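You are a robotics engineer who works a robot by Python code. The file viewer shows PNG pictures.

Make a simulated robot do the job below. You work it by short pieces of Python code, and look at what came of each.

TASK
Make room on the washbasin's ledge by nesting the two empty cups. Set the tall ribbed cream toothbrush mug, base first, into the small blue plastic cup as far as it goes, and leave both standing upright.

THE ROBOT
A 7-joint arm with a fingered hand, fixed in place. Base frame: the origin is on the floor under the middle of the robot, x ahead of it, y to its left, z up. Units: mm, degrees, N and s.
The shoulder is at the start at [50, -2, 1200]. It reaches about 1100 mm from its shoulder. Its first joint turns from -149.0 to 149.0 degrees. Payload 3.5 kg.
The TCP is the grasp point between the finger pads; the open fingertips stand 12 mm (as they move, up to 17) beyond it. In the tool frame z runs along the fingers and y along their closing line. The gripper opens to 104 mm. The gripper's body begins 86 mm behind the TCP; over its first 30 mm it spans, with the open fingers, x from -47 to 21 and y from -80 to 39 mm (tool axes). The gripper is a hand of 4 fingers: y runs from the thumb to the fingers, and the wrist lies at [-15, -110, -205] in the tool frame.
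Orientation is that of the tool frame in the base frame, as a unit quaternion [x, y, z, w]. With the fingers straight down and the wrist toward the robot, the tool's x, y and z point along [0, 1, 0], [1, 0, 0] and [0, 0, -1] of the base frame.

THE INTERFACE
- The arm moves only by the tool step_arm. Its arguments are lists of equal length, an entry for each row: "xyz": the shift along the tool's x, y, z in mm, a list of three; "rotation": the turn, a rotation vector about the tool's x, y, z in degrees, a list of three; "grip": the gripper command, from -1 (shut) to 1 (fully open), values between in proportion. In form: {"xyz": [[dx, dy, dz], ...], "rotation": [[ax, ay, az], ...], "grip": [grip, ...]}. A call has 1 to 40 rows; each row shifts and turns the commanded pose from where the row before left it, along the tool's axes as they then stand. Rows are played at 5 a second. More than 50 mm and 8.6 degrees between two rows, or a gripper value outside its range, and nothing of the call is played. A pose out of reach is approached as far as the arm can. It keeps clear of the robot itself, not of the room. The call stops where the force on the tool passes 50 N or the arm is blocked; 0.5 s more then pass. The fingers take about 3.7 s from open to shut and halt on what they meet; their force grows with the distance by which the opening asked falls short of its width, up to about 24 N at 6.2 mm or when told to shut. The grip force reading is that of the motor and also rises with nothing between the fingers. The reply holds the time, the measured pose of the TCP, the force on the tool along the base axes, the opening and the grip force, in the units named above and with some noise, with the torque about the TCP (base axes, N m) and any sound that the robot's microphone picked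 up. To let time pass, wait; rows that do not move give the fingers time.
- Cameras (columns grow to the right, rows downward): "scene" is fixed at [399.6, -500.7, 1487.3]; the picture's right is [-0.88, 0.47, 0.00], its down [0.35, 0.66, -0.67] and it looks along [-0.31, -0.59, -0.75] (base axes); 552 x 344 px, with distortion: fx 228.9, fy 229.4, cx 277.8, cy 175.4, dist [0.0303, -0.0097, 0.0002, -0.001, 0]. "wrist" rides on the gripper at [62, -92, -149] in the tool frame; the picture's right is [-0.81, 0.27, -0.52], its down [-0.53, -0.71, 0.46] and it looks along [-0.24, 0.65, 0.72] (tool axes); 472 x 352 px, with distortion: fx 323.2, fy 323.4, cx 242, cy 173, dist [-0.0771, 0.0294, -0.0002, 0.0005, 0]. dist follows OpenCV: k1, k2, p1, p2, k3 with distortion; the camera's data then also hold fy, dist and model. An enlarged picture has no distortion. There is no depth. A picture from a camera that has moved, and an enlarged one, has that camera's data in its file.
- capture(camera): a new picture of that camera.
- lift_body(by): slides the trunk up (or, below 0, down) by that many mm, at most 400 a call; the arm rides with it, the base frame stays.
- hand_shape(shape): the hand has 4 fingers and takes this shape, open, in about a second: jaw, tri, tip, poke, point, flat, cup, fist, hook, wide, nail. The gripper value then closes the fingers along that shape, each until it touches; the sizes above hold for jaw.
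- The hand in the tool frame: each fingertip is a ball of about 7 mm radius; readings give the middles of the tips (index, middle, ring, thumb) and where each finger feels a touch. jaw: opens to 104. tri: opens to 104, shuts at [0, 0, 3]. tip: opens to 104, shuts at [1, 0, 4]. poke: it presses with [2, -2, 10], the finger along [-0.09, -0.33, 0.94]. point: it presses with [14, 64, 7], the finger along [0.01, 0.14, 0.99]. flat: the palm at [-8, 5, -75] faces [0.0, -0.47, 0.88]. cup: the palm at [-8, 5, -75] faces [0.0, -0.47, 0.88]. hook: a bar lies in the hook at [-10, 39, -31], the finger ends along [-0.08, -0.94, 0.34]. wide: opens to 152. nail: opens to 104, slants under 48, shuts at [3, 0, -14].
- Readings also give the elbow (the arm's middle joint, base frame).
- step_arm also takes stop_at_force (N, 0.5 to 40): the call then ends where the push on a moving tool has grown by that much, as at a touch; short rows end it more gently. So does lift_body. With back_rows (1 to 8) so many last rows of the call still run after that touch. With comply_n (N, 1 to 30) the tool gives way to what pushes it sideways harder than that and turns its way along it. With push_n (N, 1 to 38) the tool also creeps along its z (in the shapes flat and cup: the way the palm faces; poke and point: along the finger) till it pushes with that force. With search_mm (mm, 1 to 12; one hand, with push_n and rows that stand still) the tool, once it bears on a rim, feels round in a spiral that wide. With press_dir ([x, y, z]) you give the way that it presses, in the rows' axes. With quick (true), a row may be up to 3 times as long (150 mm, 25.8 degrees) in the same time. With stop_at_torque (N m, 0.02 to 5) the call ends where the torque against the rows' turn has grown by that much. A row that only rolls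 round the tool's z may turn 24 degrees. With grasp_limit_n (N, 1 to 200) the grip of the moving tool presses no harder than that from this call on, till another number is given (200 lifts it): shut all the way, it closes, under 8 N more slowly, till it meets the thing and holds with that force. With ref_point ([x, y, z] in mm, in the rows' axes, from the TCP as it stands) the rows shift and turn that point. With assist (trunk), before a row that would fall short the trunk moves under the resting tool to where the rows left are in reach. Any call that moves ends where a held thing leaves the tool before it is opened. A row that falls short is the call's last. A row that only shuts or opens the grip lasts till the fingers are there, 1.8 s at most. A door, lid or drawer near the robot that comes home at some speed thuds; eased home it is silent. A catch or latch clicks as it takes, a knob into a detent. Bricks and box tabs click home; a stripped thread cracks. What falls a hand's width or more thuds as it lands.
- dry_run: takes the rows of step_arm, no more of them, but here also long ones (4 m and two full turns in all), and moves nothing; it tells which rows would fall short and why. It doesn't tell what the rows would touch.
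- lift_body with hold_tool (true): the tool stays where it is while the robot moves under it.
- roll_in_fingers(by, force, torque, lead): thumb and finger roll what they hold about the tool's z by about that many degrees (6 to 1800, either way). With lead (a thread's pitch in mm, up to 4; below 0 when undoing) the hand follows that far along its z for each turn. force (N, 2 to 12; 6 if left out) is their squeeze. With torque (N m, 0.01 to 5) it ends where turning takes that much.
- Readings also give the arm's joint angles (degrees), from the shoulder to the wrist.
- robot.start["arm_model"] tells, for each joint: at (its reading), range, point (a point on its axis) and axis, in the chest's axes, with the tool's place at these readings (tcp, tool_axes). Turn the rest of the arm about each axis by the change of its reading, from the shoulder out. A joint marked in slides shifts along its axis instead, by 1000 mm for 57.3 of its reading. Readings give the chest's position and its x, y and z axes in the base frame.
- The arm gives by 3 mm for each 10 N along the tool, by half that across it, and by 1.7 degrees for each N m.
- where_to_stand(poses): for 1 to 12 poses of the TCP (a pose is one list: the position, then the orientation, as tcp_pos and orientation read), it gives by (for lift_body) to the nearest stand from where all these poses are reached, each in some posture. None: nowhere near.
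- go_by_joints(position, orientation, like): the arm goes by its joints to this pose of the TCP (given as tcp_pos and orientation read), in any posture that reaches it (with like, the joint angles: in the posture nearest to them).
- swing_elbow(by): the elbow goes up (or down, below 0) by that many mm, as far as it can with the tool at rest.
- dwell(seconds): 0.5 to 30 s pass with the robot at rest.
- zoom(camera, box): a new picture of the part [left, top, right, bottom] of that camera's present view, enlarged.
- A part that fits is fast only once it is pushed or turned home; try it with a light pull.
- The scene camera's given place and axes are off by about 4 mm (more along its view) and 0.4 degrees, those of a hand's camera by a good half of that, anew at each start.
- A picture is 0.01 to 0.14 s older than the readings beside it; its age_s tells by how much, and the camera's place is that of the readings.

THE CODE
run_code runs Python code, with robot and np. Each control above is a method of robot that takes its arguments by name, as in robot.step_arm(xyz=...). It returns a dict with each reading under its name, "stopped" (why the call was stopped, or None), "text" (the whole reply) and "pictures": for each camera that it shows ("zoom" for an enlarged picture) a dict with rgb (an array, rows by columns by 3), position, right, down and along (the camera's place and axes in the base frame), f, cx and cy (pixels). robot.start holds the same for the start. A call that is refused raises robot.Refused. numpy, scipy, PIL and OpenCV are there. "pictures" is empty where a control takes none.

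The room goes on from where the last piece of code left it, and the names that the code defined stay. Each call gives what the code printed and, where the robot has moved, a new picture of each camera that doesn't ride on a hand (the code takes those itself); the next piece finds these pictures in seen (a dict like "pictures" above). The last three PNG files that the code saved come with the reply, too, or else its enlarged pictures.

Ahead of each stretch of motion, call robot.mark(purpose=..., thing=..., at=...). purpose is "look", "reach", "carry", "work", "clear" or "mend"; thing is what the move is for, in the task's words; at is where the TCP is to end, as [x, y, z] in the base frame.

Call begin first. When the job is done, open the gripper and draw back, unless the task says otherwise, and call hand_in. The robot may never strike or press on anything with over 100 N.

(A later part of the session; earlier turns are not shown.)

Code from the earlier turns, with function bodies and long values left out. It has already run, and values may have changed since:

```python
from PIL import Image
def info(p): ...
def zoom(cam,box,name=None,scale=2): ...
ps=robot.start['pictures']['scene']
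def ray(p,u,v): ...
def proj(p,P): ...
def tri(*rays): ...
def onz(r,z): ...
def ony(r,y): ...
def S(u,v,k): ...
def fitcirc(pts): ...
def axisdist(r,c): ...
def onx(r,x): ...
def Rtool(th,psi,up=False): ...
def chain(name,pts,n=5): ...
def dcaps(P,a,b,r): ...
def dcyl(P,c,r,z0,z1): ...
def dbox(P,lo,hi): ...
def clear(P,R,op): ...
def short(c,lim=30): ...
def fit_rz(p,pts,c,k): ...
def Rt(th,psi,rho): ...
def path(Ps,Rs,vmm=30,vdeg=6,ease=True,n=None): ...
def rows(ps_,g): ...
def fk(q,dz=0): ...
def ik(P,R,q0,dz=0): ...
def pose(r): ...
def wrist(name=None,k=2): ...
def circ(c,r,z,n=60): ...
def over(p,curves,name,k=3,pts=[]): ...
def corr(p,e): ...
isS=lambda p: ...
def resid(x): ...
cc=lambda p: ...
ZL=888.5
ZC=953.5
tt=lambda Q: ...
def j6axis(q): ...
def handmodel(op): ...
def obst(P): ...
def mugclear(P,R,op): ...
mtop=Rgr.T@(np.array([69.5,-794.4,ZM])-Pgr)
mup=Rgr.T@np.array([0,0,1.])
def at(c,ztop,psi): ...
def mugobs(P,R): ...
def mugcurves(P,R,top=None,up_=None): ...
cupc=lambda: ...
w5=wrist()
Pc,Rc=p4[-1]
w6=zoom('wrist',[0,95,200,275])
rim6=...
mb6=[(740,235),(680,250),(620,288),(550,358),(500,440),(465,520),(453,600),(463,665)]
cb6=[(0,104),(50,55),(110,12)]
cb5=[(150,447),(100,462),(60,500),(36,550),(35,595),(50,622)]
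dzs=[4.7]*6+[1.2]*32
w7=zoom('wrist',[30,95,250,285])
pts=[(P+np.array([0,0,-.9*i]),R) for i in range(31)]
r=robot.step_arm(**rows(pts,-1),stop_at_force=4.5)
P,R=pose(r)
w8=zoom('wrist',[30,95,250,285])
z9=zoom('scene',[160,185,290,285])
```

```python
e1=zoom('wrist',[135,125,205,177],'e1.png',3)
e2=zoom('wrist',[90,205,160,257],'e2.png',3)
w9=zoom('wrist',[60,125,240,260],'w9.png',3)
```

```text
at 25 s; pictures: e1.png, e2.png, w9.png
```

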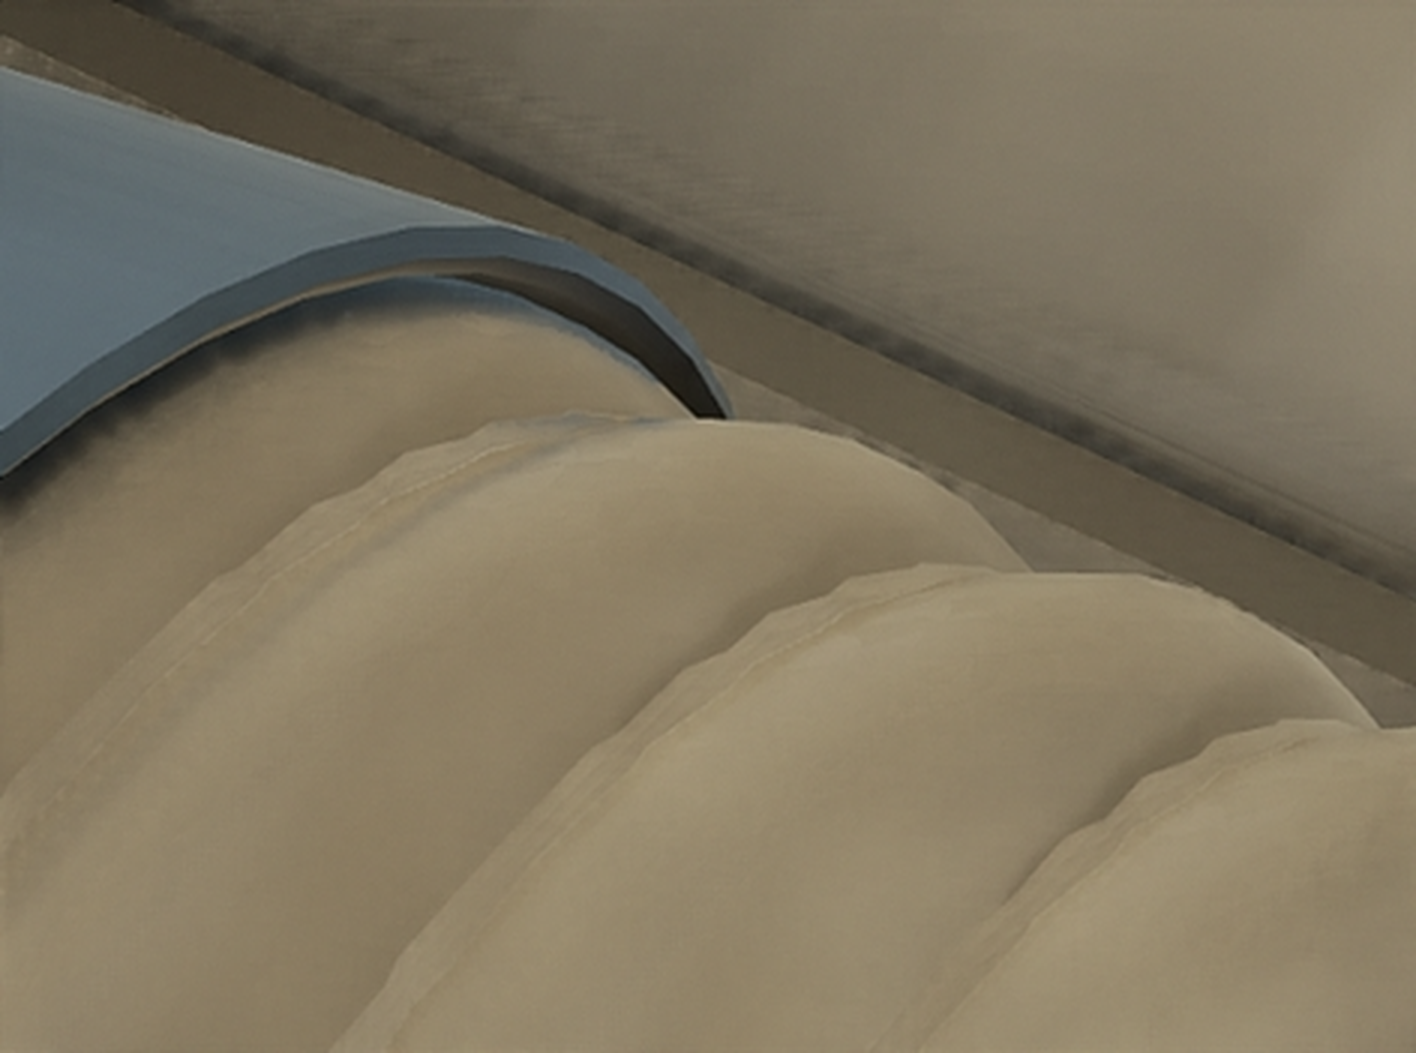

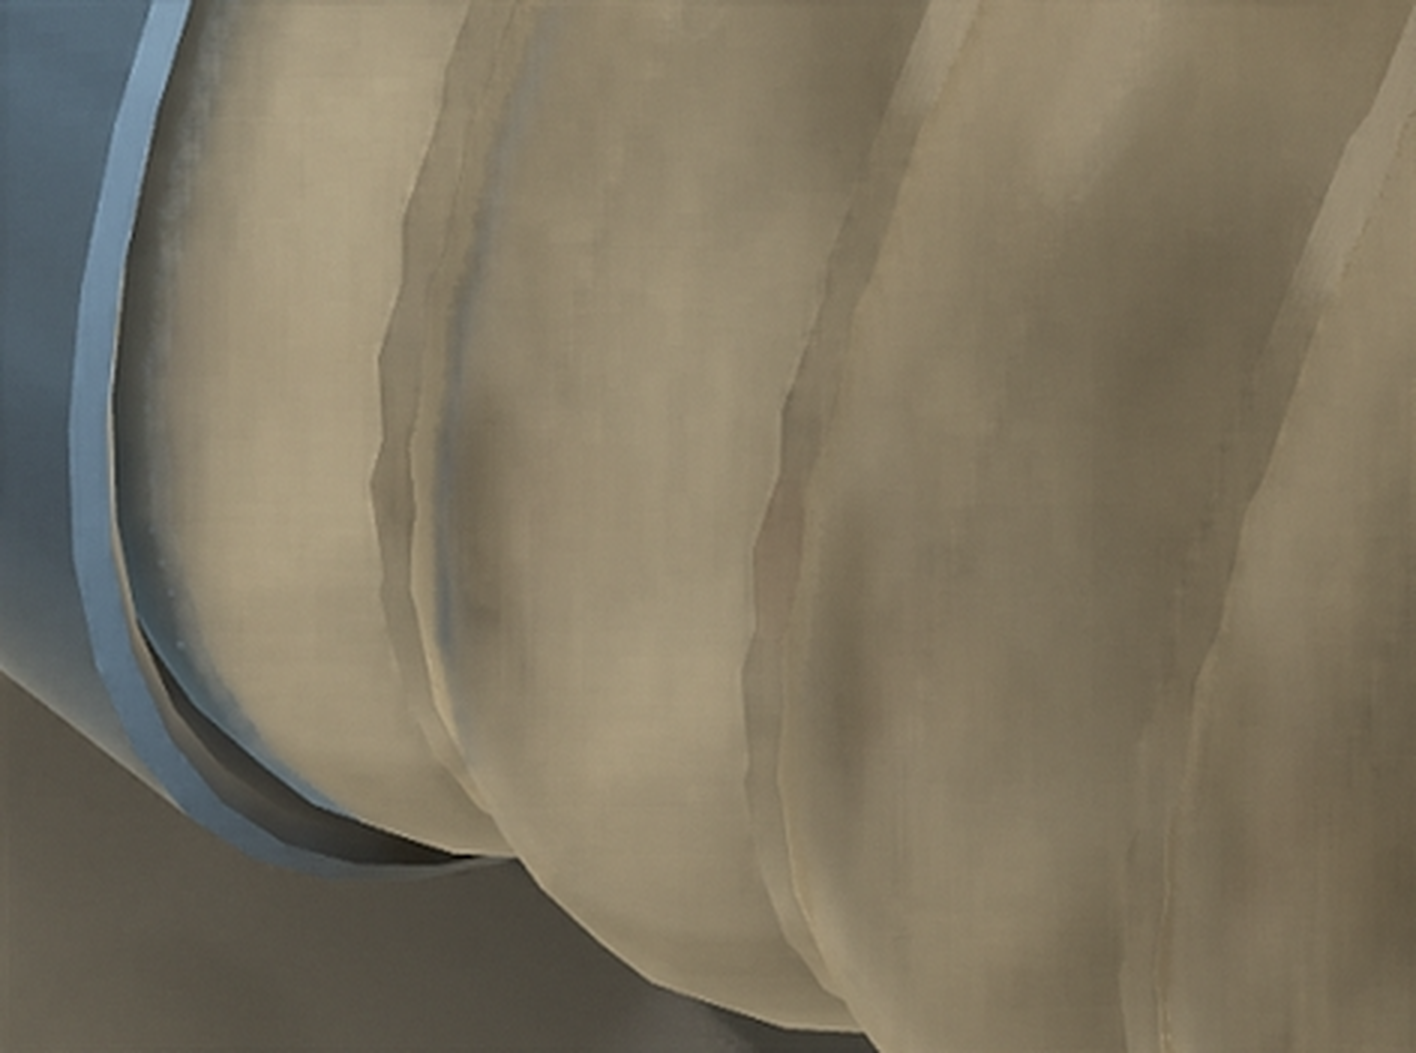

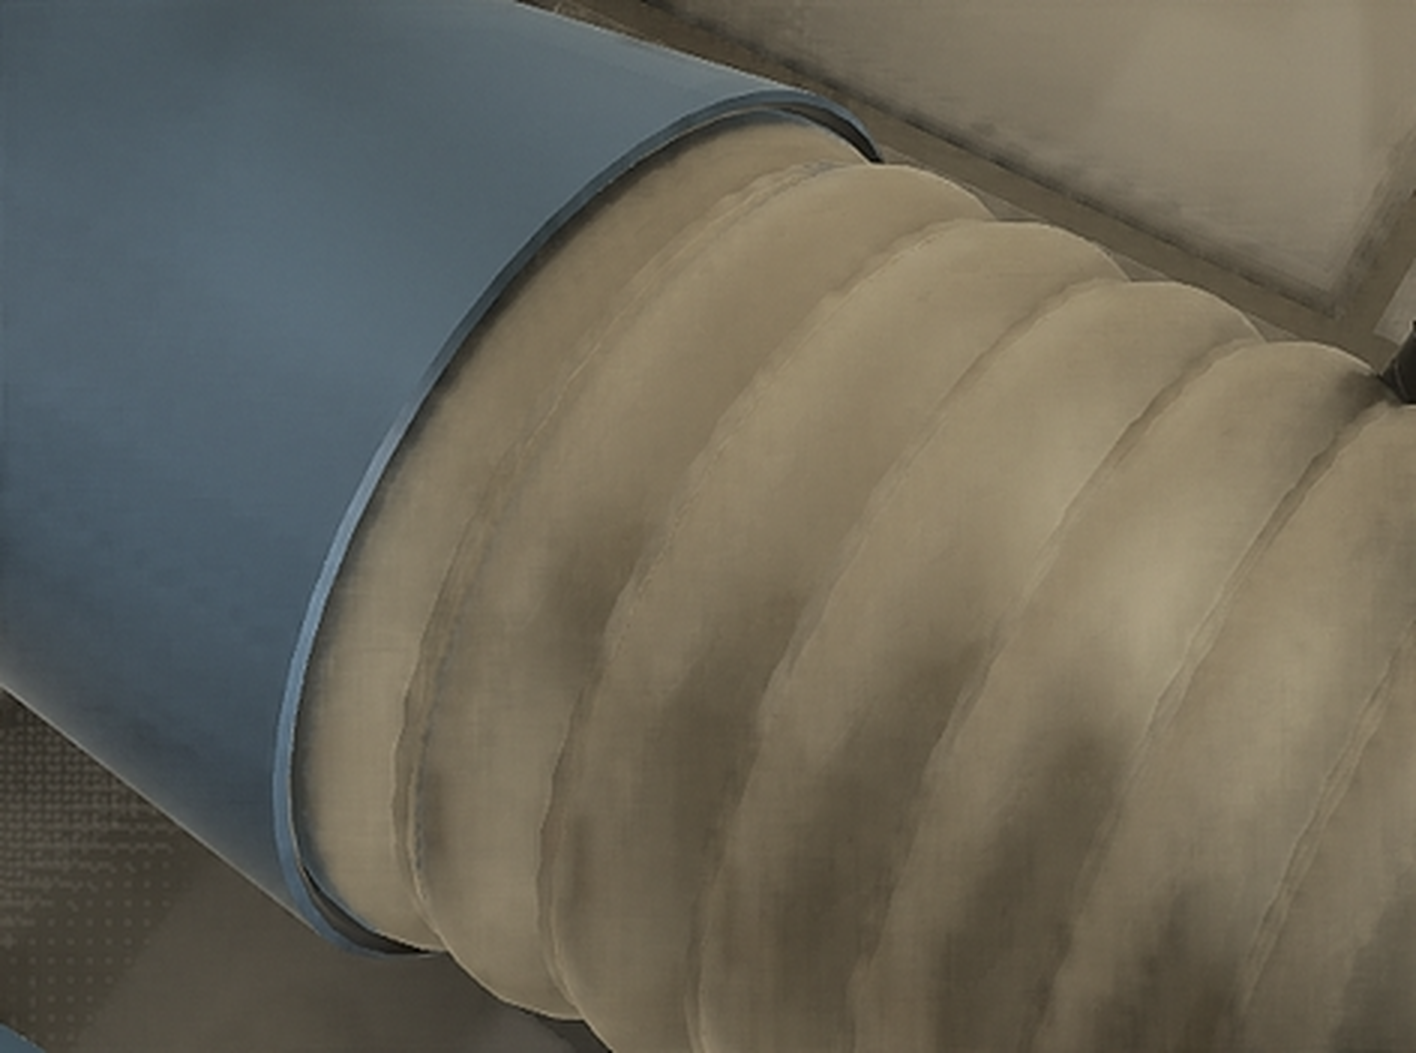

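```python
robot.mark(purpose='work',thing='tall ribbed cream toothbrush mug',at=(P+[0,0,-1]).round(1).tolist())
dn=(R.T@np.array([0,0,-1.])).round(4).tolist()
r=robot.step_arm(xyz=[[0,0,0]]*7,rotation=[[0,0,0]]*7,grip=[-1]*7,push_n=7,press_dir=dn,comply_n=1.5); print(r['text'])
P,R=pose(r); print(P+R@mtop,R@mup*100,short(clear(P,R,63)))
w10=zoom('wrist',[60,125,240,260],'w10.png',3)
w10f=wrist('w10f.png')
```

```text
time_s: 26.5
tcp_pos: [401.2, -807.3, 1021.3]
orientation: [0.645, 0.54, -0.474, 0.261]
contact_force: [0.4, -0.4, 3.6]
mean force: [-0.13, -0.31, 3.06]
torque: [-0.04, 0.02, -0.01]
opening: 60.9
gripper_force: 15.5
shape: jaw
fingertips: [[5.7, 38.7, 4.2], [-11.1, 37.4, 3.7], [-27.7, 34.3, 0.4], [-0.7, -38.5, 3.5]]
touch: [[6.1, 33.4, 5.3], [-9.6, 31.9, 5.1], [-26.1, 30.2, -0.5], [-1.3, -34.0, 1.4]]
joint angles: [62.5, 103.4, 9.6, 7.8, -10.7, -40.1, -71.4]
elbow: [319.7, -522.9, 1112.0]
joints allow a turn about the tool's z of: [30.0, -130.0]
trunk travel left (down, up): [-458.0, 252.0]
chest position: [-0.6, -1.6, 975.4]
chest axes: [[1.0, 0.0, 0.0009], [0.0, 1.0, -0.0002], [-0.0009, 0.0002, 1.0]]
[ 400.1 -811.7 1045.2] [  0.7   0.5 100. ] {'wall': (13, 'ring'), 'tap': (23, 'thumb')}
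at 27 s; pictures: scene, w10.png, w10f.png
```

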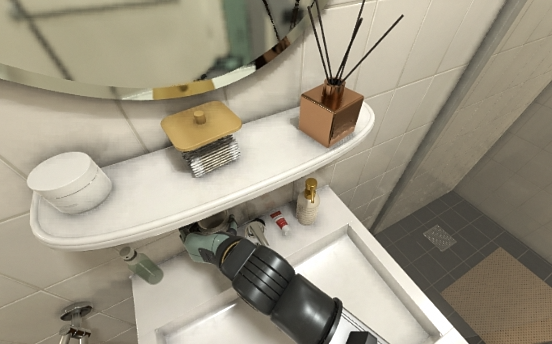

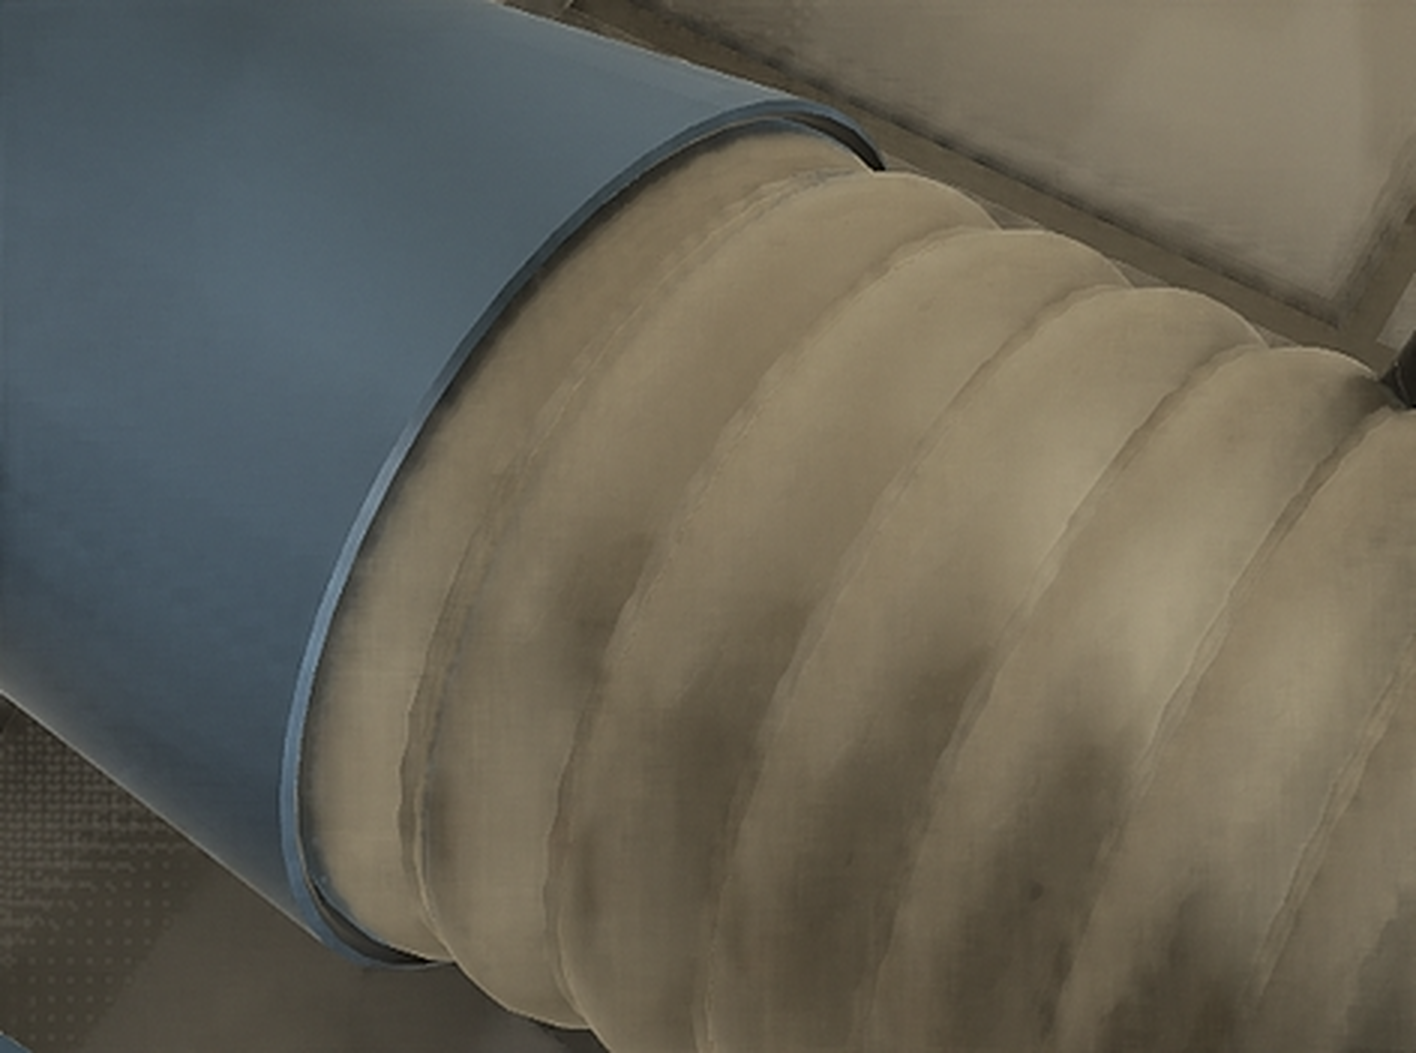

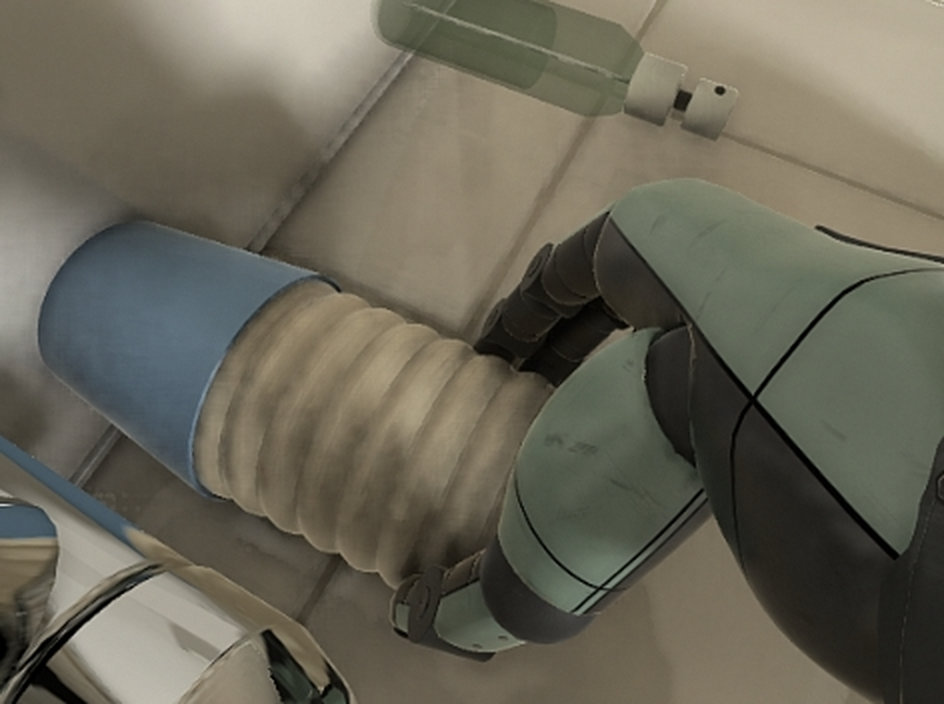

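```python
fp=np.r_[R[:2,2]/np.linalg.norm(R[:2,2]),0]
Pend=P-160*fp+[-10,0,45]
p5=path([P,P-50*fp+[0,0,6],Pend],[R,R,R],vmm=22)
def mc(P_,R_,op):
    n,H=handmodel(op); W=P_+H[:,:3]@R_.T; d=dcyl(W,[399.5,-811.5],36,ZL,1045)-H[:,3]; return round(d.min()),n[d.argmin()]
for a,b in p5: print(a,short(clear(a,b,86)),mc(a,b,86))
robot.mark(purpose='clear',thing='tall ribbed cream toothbrush mug',at=Pend.round(1).tolist())
g=86/52-1
r=robot.step_arm(xyz=[[0,0,0]],rotation=[[0,0,0]],grip=[g]); print(r['text'])
w11=wrist('w11.png')
if r['opening']>80 and not r['stopped'] and not any(t for t in (r.get('touch') or [])):
    r=robot.step_arm(**rows(p5,g)); print(r['text'])
    w12=wrist('w12.png')
zf=zoom('scene',[175,195,275,268],'zf.png',3)
```

```text
[ 401.2 -807.3 1021.3] {'wall': (10, 'ring'), 'tap': (16, 'thumb')} (2, 'thumb')
[ 403.9 -800.8 1021.7] {'wall': (16, 'ring'), 'tap': (15, 'thumb')} (4, 'thumb')
[ 409.6 -786.8 1023.2] {'tap': (14, 'thumb')} (9, 'thumb')
[ 416.6 -768.3 1026. ] {'tap': (14, 'thumb')} (19, 'thumb')
[ 422.9 -750.  1029.5] {'tap': (21, 'thumb')} (34, 'thumb')
[ 428.8 -731.8 1034.3] {} (50, 'thumb')
[ 434.4 -713.7 1040.3] {} (67, 'ring')
[ 439.7 -695.6 1047.6] {} (84, 'middle')
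[ 444.5 -677.7 1055.9] {} (101, 'middle')
[ 447.7 -664.4 1062.9] {} (114, 'middle')
[ 449.1 -658.2 1066.3] {} (120, 'middle')
time_s: 28.7
tcp_pos: [401.5, -808.4, 1022.7]
orientation: [0.645, 0.541, -0.473, 0.26]
contact_force: [1.0, 0.4, 0.4]
mean force: [-0.07, -0.14, 0.74]
torque: [0.0, 0.02, 0.0]
opening: 86.8
gripper_force: 0.0
shape: jaw
fingertips: [[6.2, 50.3, 3.6], [-10.5, 49.7, 4.4], [-27.5, 50.5, 0.5], [-0.2, -51.3, 3.4]]
joint angles: [62.5, 103.5, 9.7, 7.8, -10.6, -40.3, -71.4]
elbow: [319.1, -523.6, 1115.0]
joints allow a turn about the tool's z of: [30.0, -130.0]
trunk travel left (down, up): [-458.0, 252.0]
chest position: [-0.3, -1.9, 975.4]
chest axes: [[1.0, 0.0, 0.0006], [0.0, 1.0, 0.0001], [-0.0006, -0.0001, 1.0]]
time_s: 31.2
tcp_pos: [450.8, -658.5, 1063.3]
orientation: [0.645, 0.54, -0.473, 0.26]
contact_force: [-0.9, -0.5, 0.6]
torque: [0.01, -0.02, 0.04]
opening: 87.1
gripper_force: 0.1
shape: jaw
fingertips: [[6.2, 50.3, 3.6], [-10.5, 49.7, 4.4], [-27.5, 50.5, 0.5], [-0.2, -51.3, 3.4]]
joint angles: [51.5, 109.5, 7.2, 5.4, -22.3, -49.1, -59.5]
elbow: [355.4, -384.2, 1149.3]
joints allow a turn about the tool's z of: [200.0, -130.0]
trunk travel left (down, up): [-458.0, 252.0]
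chest position: [-0.3, -1.6, 975.4]
chest axes: [[1.0, 0.0, 0.0006], [0.0, 1.0, -0.0002], [-0.0006, 0.0002, 1.0]]
at 31 s; pictures: scene, w11.png, w12.png, zf.png
```

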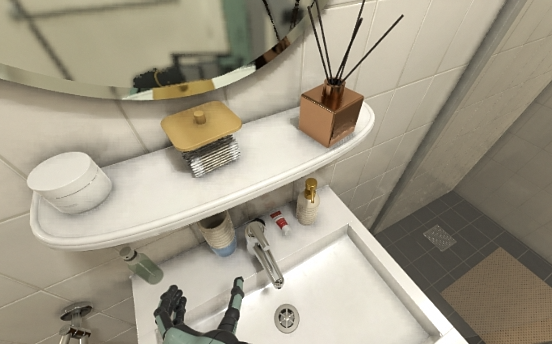

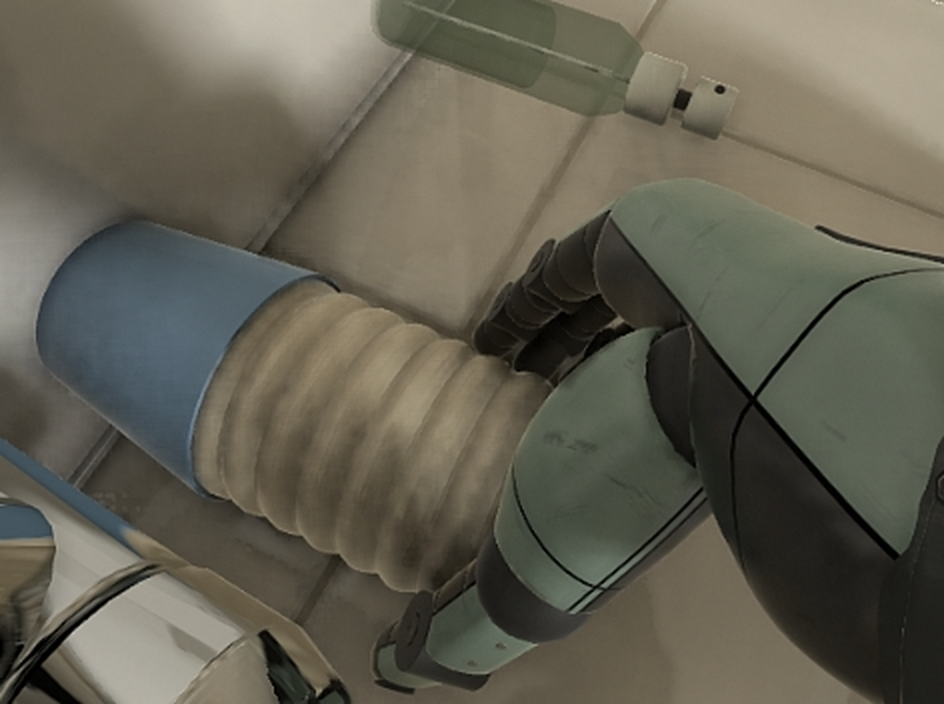

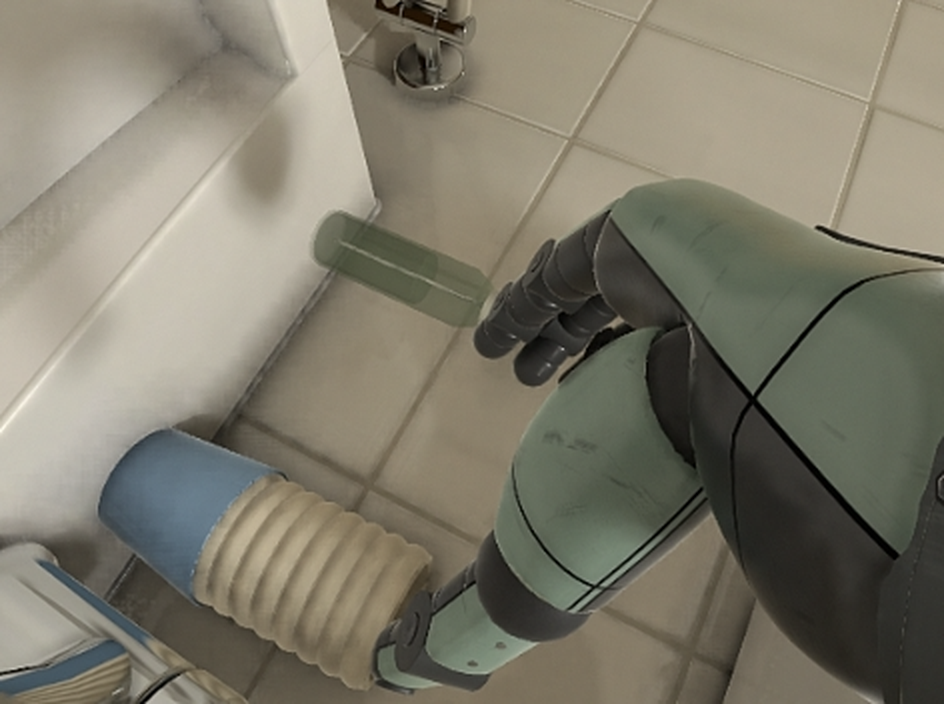

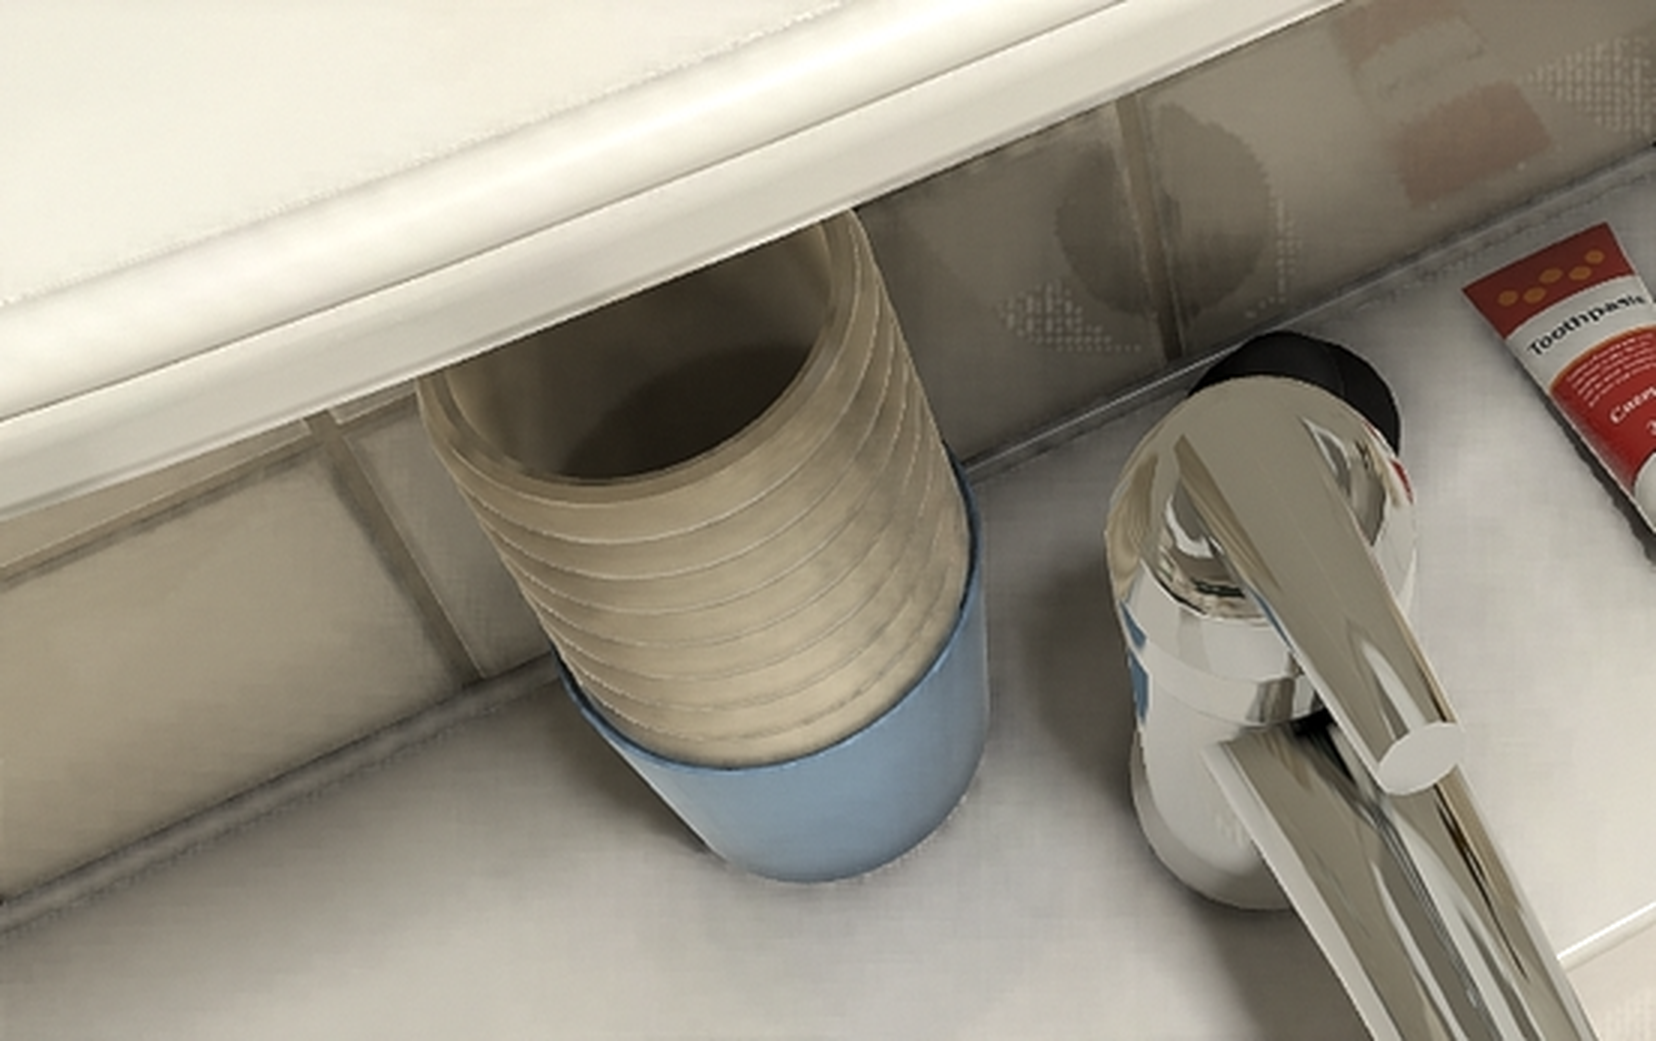

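```python
print('cup base',fitcirc([onz(ray(cc(zf),*S(u,v,3)),ZL+1) for u,v in [(730,862),(770,878),(820,882),(880,868),(935,830),(972,783)]]))
print('cup rim',fitcirc([onz(ray(cc(zf),*S(u,v,3)),ZC) for u,v in [(562,685),(600,735),(660,765),(730,774),(810,758),(880,720),(940,660),(975,590),(980,520)]]))
print('mug rim',fitcirc([onz(ray(cc(zf),*S(u,v,3)),1043.5) for u,v in [(447,380),(468,425),(520,465),(600,480),(680,463),(750,423),(805,360),(830,290),(826,235)]]))
wz=zoom('wrist',[40,200,240,352]); Cf=np.array([399.3,-812])
over(cc(wz),[circ(Cf,38.1,955),circ(Cf,36,1000),circ(Cf,35,1044)],'wz.png',2)
s2=robot.capture(camera='scene')['pictures']['scene']
df=np.abs(s2['rgb'].astype(int)-ps['rgb'].astype(int)).clip(0,80)*3
Image.fromarray(df.astype('uint8')).resize((1104,688)).save('df.png')
```

```text
cup base (array([ 398.8, -811.6,   30.2]), np.float64(0.1685745145105919))
cup rim (array([ 399.5, -813.1,   38.6]), np.float64(0.30948114079712497))
mug rim (array([ 402.4, -812.3,   30.2]), np.float64(0.42617894944099177))
at 31 s; pictures: wz.png, df.png
```

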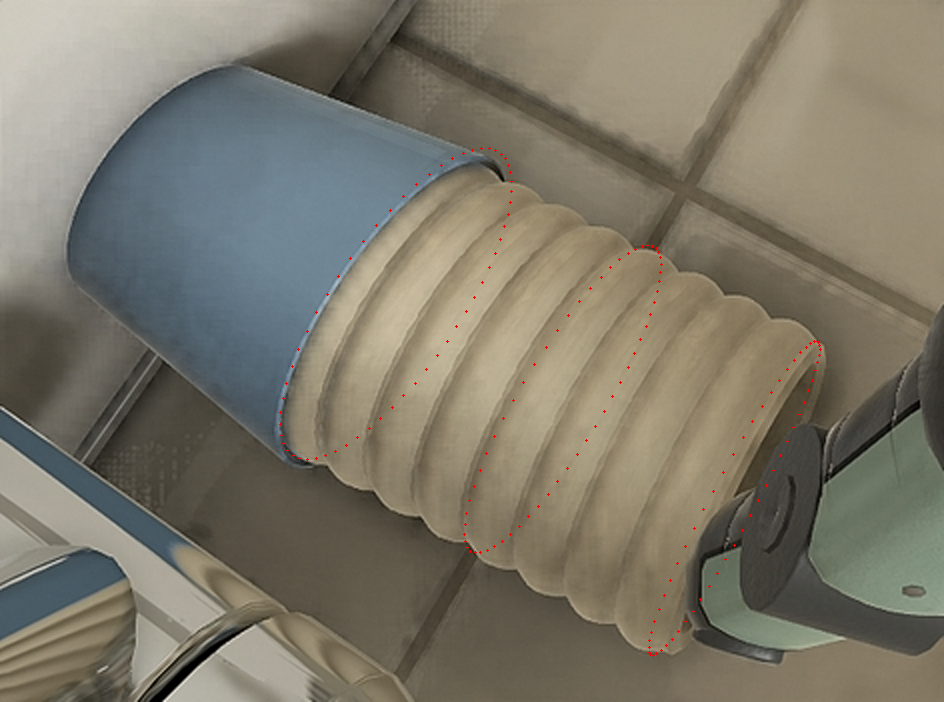

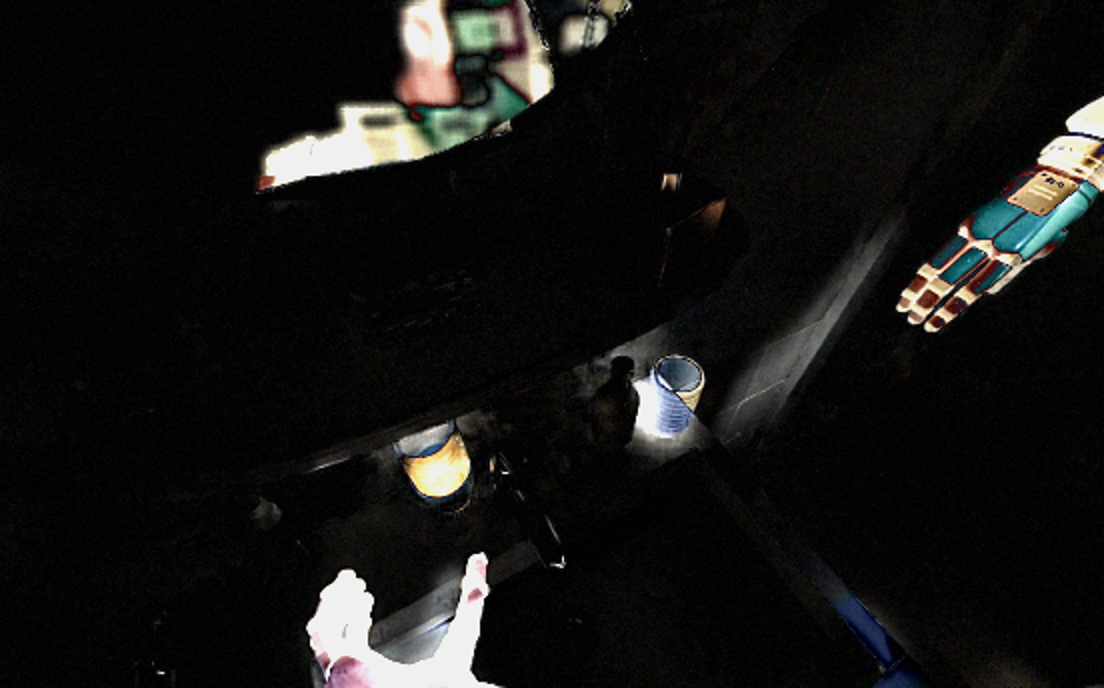

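Request:
hand_in()

```text
Handed in.
```

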